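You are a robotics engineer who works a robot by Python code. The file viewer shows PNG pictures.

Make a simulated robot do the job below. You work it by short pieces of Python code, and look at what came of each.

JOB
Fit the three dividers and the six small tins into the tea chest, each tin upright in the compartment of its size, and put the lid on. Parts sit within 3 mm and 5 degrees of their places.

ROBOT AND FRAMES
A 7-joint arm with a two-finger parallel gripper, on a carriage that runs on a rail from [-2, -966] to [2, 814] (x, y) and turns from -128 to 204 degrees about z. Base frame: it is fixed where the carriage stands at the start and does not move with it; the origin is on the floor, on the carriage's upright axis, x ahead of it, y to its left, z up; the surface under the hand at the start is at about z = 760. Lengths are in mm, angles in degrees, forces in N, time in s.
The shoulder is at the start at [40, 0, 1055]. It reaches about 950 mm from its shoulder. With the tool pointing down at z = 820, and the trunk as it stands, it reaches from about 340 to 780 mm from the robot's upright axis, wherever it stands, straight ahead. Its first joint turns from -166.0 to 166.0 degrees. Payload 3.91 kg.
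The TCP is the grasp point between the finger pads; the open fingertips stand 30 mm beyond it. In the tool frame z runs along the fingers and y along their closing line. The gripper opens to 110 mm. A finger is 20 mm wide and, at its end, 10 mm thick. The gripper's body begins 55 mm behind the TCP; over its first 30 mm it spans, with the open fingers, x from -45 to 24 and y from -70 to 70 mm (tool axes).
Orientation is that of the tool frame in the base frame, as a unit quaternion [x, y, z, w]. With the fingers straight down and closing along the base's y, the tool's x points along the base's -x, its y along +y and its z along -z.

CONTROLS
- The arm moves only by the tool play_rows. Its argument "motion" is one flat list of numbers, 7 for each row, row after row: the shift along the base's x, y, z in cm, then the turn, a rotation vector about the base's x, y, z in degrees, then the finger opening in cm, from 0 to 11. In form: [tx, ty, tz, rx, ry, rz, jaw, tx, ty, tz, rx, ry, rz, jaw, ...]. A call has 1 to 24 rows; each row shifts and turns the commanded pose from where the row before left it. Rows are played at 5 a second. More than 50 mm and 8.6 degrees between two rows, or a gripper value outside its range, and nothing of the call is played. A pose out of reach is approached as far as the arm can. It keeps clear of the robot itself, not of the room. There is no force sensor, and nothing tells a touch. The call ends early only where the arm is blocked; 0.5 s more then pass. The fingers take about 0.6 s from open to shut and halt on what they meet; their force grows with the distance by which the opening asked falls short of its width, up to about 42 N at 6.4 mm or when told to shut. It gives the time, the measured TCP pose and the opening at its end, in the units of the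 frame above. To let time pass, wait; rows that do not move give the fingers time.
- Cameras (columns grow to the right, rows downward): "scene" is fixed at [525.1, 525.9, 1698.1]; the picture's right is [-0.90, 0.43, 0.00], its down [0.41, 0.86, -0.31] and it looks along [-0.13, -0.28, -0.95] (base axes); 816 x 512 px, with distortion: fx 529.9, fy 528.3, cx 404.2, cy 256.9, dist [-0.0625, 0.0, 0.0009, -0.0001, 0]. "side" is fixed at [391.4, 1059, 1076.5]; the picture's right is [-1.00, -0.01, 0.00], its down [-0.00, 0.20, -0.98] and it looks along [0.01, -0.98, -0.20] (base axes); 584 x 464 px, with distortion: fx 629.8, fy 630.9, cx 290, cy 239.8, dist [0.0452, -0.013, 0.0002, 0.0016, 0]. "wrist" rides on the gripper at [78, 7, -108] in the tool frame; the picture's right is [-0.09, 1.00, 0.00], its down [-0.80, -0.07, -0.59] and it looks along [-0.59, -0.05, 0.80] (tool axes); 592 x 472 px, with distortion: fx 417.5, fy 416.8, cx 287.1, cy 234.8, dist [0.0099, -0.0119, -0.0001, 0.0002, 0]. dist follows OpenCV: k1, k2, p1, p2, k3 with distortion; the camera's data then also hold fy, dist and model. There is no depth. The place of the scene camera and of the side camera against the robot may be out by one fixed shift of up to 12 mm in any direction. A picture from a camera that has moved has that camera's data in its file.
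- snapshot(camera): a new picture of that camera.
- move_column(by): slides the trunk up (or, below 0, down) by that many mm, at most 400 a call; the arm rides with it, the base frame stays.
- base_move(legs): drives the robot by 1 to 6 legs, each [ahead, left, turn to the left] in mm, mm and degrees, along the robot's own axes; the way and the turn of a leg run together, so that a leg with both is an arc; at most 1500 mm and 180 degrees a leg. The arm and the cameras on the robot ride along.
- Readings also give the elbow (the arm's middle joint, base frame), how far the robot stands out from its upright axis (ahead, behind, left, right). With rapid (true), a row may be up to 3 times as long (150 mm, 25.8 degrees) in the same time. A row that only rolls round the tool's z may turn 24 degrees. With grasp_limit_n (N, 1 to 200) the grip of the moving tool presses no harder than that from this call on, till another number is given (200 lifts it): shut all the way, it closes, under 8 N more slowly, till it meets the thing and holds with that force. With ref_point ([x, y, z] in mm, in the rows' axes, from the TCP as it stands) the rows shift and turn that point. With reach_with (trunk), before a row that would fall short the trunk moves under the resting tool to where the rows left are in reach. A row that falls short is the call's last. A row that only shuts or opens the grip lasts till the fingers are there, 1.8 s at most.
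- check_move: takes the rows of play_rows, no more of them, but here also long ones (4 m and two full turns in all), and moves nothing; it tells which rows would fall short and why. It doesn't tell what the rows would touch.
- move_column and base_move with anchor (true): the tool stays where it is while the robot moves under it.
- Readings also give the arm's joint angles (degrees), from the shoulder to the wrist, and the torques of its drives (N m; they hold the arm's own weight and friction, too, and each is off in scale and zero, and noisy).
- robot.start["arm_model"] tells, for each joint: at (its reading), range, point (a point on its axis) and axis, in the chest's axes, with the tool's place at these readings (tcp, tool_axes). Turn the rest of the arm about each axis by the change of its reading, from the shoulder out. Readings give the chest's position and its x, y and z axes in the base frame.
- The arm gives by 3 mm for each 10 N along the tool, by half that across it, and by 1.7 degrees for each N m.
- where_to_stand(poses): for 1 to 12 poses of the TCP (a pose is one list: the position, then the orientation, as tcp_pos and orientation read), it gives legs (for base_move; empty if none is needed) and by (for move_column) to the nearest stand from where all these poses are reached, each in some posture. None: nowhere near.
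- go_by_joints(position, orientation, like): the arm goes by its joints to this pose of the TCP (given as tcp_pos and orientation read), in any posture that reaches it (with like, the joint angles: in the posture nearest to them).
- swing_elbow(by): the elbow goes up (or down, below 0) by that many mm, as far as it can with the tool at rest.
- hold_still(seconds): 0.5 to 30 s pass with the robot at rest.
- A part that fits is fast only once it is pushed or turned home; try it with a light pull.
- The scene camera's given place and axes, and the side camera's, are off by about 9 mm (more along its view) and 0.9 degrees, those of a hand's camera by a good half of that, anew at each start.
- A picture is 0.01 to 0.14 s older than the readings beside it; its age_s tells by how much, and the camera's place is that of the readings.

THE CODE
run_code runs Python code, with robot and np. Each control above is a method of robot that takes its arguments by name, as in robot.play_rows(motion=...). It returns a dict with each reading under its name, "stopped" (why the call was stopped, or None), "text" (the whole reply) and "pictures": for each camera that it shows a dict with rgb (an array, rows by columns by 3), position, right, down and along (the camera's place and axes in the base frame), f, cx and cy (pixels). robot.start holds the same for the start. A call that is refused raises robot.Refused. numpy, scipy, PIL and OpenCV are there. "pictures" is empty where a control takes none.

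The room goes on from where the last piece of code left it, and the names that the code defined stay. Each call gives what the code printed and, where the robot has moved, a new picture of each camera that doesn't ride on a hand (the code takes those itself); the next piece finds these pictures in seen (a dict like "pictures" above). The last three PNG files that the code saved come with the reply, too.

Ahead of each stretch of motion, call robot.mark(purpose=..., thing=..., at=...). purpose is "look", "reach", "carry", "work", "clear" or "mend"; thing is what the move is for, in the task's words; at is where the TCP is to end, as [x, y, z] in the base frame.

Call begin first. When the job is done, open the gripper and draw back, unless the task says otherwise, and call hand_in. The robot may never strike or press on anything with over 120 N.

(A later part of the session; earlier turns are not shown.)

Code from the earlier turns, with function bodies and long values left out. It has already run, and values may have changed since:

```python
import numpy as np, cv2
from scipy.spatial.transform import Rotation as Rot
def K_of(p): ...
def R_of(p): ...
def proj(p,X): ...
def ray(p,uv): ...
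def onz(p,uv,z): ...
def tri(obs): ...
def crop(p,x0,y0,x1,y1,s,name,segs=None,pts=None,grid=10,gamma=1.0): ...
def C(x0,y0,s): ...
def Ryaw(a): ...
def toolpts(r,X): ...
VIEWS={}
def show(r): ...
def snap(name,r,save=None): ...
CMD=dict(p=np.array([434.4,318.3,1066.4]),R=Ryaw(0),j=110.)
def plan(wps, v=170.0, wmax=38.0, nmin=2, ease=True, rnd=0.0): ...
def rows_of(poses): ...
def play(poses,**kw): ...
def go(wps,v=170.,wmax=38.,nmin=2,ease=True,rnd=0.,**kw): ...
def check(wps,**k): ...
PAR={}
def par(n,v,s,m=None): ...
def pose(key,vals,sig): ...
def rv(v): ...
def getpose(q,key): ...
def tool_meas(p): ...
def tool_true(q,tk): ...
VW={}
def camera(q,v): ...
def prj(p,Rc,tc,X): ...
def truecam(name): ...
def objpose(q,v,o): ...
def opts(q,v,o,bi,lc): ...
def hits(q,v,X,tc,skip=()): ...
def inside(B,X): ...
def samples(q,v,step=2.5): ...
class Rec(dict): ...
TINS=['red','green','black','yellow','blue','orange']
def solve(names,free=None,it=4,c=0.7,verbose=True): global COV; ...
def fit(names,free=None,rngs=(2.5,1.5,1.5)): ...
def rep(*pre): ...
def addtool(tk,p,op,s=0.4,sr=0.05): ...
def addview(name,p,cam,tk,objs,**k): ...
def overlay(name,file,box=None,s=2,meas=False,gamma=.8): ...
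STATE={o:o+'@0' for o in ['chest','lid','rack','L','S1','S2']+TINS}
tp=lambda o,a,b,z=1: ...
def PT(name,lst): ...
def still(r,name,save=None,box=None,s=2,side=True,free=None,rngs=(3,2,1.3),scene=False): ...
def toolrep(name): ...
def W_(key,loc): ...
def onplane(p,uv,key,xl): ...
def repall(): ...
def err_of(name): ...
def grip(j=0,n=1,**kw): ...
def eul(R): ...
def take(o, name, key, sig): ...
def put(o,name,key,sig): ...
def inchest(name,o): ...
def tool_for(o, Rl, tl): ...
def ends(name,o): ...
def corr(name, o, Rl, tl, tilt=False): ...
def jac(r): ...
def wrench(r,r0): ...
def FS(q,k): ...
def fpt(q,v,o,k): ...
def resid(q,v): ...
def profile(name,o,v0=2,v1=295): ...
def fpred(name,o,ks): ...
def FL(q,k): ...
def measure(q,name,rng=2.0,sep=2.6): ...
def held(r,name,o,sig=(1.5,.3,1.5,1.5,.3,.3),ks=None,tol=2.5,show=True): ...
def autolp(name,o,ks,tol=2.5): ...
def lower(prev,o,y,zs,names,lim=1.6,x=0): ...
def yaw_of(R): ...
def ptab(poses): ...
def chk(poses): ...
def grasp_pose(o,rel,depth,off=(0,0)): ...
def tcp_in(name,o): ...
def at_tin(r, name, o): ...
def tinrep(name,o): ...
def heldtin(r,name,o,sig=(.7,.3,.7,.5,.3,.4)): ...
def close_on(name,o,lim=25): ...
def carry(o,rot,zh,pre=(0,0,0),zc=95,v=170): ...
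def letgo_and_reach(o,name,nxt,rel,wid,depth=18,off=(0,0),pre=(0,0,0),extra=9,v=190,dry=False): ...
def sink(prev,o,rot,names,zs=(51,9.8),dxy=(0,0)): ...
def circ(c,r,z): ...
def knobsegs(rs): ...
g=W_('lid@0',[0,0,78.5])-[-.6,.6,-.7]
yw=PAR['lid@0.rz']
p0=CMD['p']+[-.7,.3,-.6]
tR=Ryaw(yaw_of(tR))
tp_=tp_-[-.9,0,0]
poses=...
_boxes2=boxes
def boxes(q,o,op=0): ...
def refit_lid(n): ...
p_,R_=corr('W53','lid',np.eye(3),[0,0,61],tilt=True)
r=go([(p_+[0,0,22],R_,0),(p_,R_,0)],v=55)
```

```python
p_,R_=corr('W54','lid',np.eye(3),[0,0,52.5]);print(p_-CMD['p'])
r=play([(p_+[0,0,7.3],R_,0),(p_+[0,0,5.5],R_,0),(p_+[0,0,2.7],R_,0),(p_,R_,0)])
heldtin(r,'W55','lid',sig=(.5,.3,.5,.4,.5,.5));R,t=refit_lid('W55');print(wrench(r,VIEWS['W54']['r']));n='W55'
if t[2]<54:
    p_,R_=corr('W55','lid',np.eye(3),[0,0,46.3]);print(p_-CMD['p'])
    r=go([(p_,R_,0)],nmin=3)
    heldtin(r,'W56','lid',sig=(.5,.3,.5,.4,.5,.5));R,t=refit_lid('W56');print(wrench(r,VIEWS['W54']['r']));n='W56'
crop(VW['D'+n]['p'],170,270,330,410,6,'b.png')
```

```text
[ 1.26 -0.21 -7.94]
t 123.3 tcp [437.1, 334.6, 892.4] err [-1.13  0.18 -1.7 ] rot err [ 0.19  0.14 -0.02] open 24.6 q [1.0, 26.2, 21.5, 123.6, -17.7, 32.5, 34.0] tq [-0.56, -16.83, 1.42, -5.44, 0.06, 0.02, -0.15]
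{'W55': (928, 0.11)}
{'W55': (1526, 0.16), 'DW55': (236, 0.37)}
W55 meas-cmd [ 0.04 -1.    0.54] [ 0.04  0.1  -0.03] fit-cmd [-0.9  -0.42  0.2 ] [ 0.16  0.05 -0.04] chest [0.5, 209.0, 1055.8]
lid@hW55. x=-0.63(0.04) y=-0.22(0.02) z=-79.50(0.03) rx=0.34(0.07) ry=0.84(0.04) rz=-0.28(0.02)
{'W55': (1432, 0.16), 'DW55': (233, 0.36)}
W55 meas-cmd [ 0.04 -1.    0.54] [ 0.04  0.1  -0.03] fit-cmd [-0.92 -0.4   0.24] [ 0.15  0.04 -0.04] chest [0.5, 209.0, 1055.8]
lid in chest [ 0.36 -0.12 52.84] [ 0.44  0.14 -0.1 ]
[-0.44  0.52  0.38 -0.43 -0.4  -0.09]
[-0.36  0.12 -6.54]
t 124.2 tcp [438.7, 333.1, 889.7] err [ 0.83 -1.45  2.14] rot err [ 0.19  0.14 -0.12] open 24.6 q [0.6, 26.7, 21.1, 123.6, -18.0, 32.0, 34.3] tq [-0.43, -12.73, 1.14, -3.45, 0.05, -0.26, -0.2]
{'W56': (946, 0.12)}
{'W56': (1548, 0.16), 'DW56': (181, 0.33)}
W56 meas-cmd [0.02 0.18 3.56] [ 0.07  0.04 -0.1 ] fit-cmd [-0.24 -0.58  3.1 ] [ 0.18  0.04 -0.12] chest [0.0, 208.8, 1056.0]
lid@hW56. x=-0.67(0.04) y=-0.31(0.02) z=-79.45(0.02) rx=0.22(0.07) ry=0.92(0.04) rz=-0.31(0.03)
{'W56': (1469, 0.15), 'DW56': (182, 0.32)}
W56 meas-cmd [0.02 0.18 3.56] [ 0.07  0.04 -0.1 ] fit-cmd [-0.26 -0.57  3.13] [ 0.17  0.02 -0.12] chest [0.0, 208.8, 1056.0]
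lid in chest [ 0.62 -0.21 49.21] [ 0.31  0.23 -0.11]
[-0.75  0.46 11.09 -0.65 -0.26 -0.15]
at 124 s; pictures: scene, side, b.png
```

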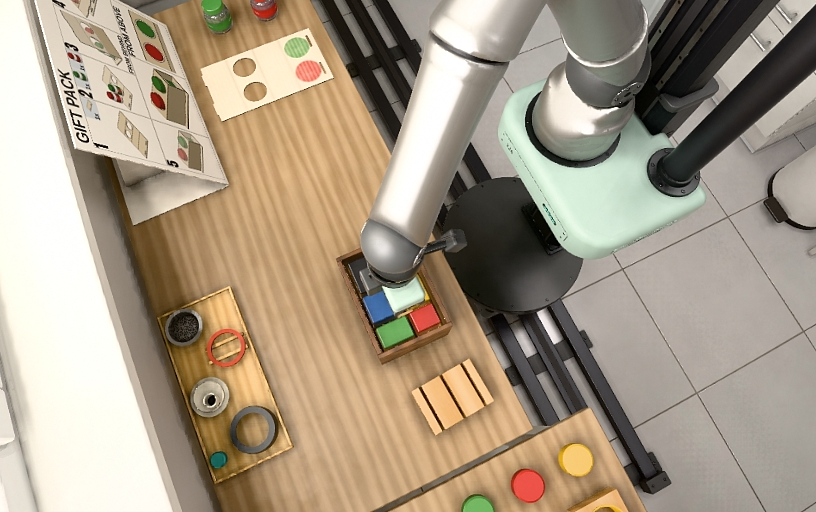

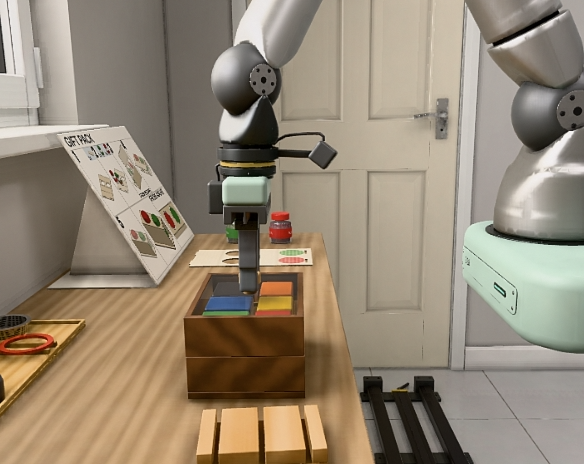

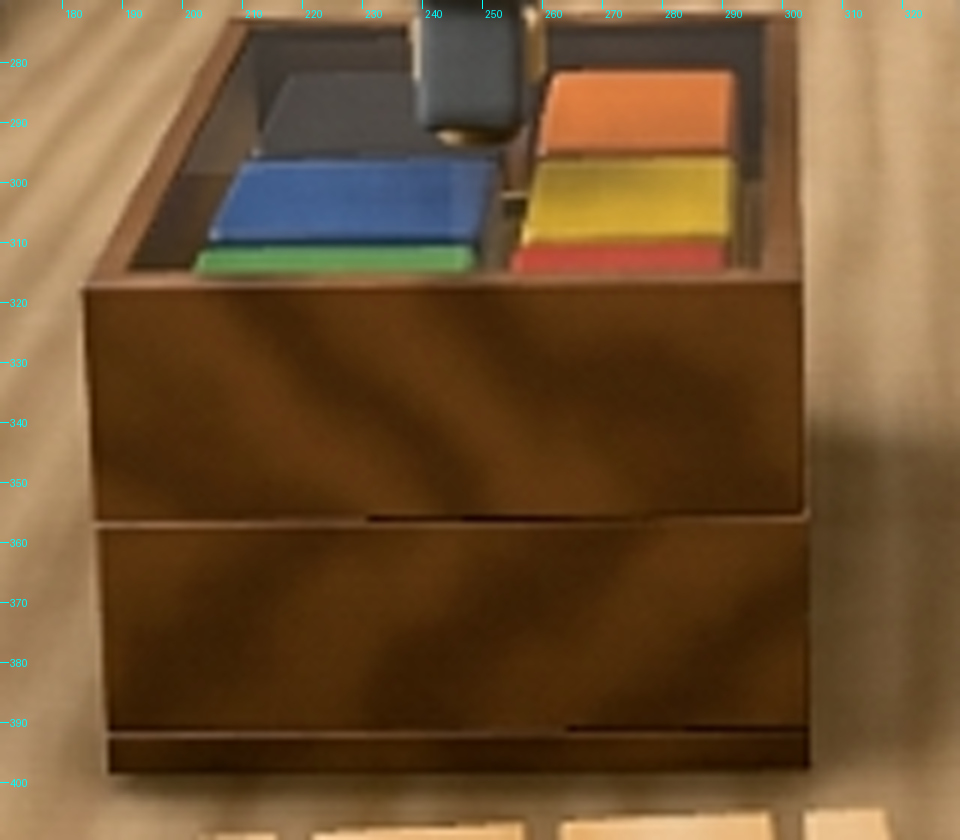

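```python
robot.mark(purpose='clear',thing='lid',at=[405,260,1020])
p0=CMD['p']+[0,0,2];R_=CMD['R']
r=play([(p0,R_,0),(p0,R_,46)])
put('lid','W56','lid@c',[1.5,1.5,2,1,1,1])
if r['opening']>38:
    r=go([(p0+[0,0,45],R_,50),((405,260,1020),0,80)],v=170,rnd=15)
    still(r,'W57',scene=True)
    VW['DW57']['nofit']=[o for o in STATE if o not in('lid','chest')];VW['W57']['nofit']=['green','black']
    fit(['W57','DW57'],free=['nW57.','lid@c.'],rngs=(2.5,1.5));R,t=inchest('W57','lid');print('lid in chest',t,np.array(eul(R)),'wall top',PAR['c.hw'])
    overlay('W57','a.png');crop(VW['DW57']['p'],170,250,340,464,5,'b.png');overlay('SW57','c.png',(150,60,520,500),2.5)
```

```text
t 124.9 tcp [438.1, 334.4, 889.9] err [ 0.23 -0.15  0.34] rot err [ 0.19  0.14 -0.12] open 45.4 q [0.6, 26.7, 21.1, 123.6, -18.0, 31.9, 34.4] tq [-0.99, -16.89, 1.45, -4.75, 0.01, -0.12, -0.11]
t 127.2 tcp [403.7, 260.2, 1019.7] err [-1.3  0.2 -0.3] rot err [-0.11  0.11 -0.23] open 79.5 q [15.4, 5.4, 24.4, 125.8, -2.9, 49.5, 11.1] tq [-0.84, -11.22, 0.65, -6.39, -0.03, -0.06, -0.09]
{'W57': (1264, 0.19)}
W57 meas-cmd [ 0.4  -0.06  0.8 ] [-0.15  0.09 -0.27] fit-cmd [-0.95 -0.92 -0.09] [-0.06  0.12 -0.3 ] chest [0.4, 209.0, 1055.8]
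{'W57': (1190, 0.16), 'DW57': (197, 0.31)}
lid in chest [ 0.2  -0.38 50.19] [-0.15  0.42  0.04] wall top 48.187395568416356
at 127 s; pictures: scene, side, a.png, b.png, c.png
```

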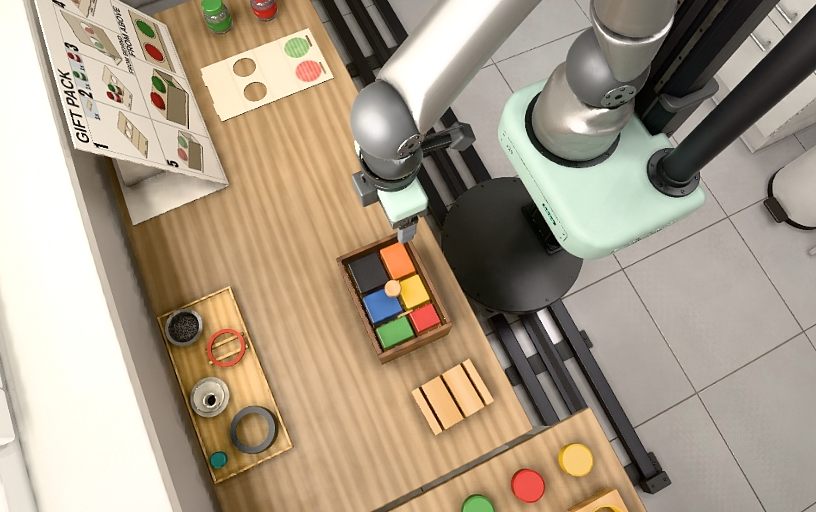

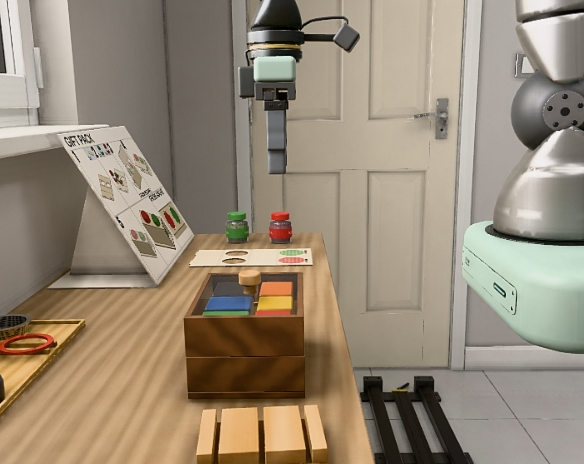

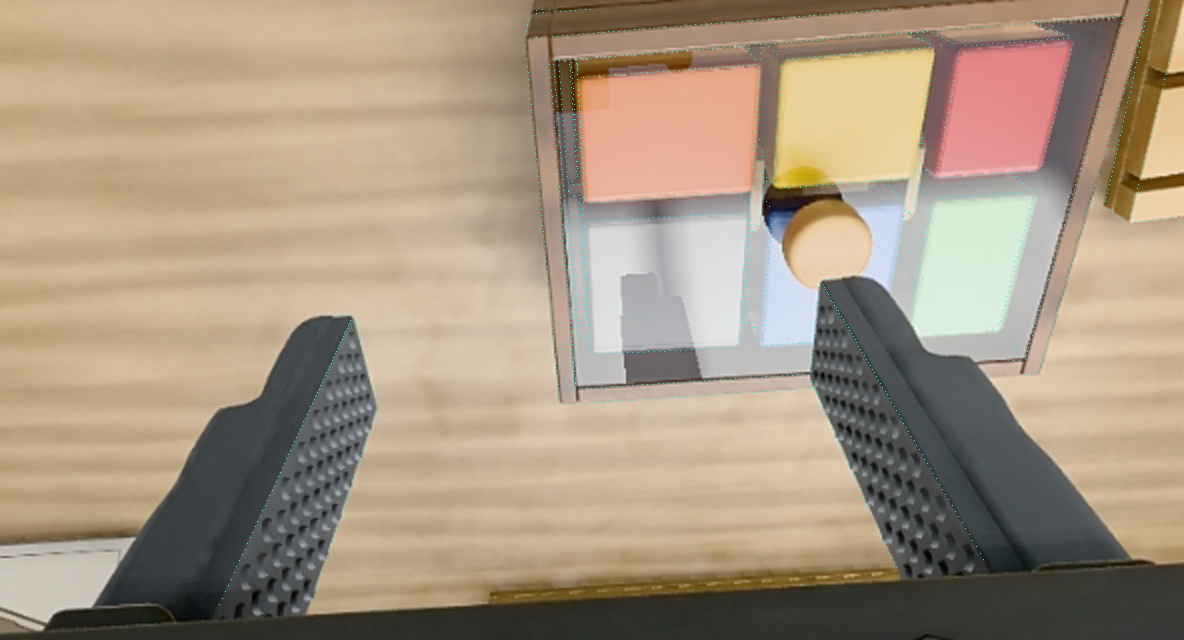

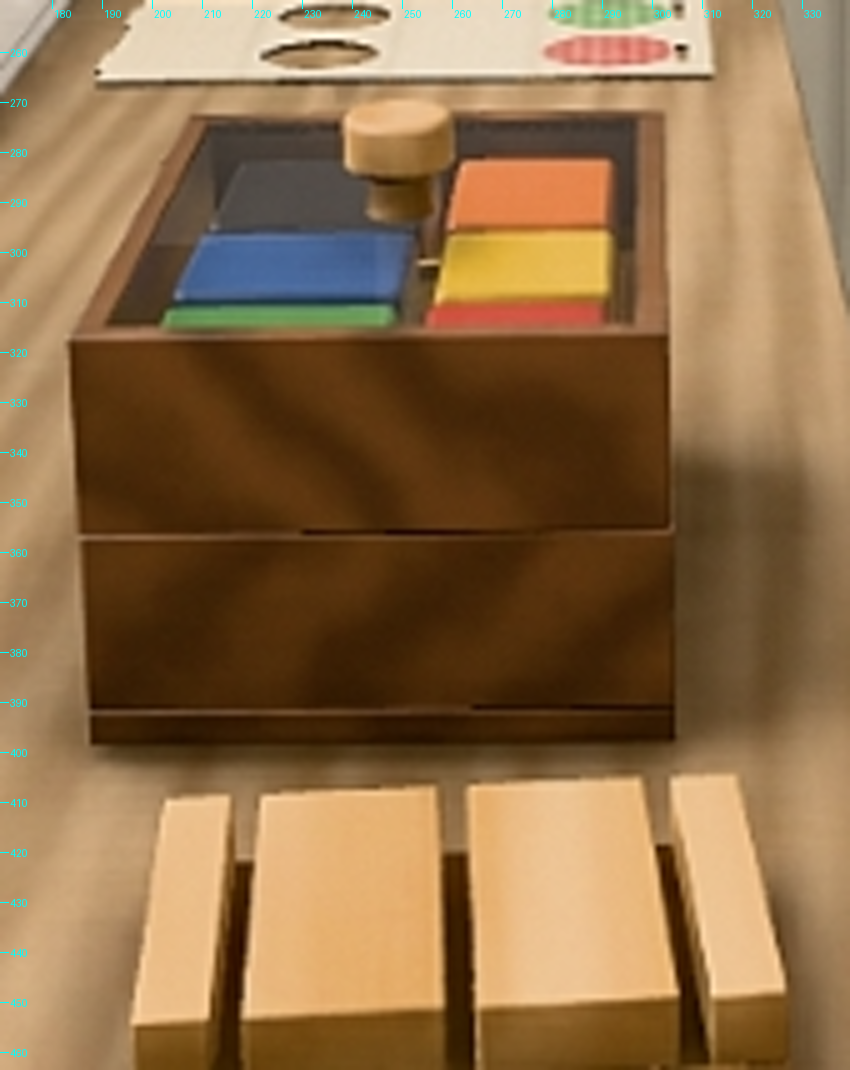

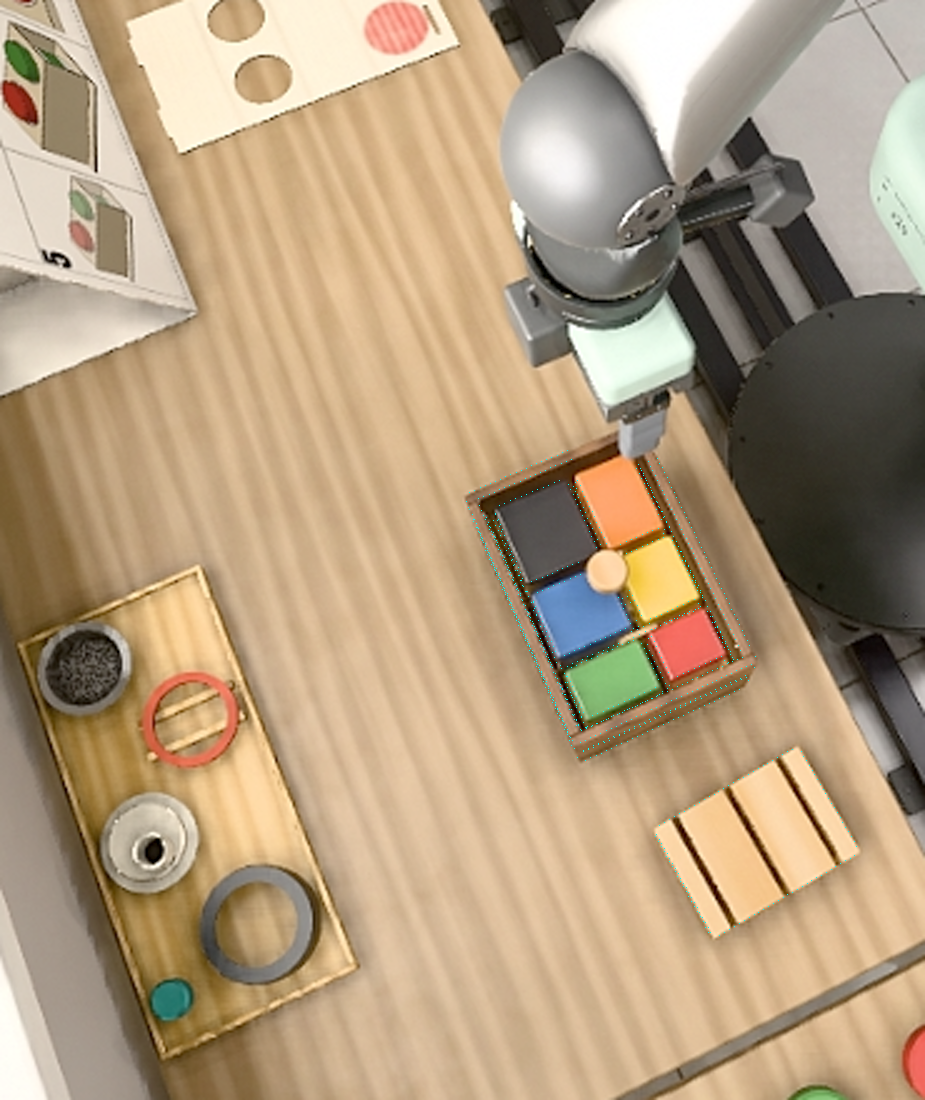

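Request:
hand_in()

```text
Handed in.
```

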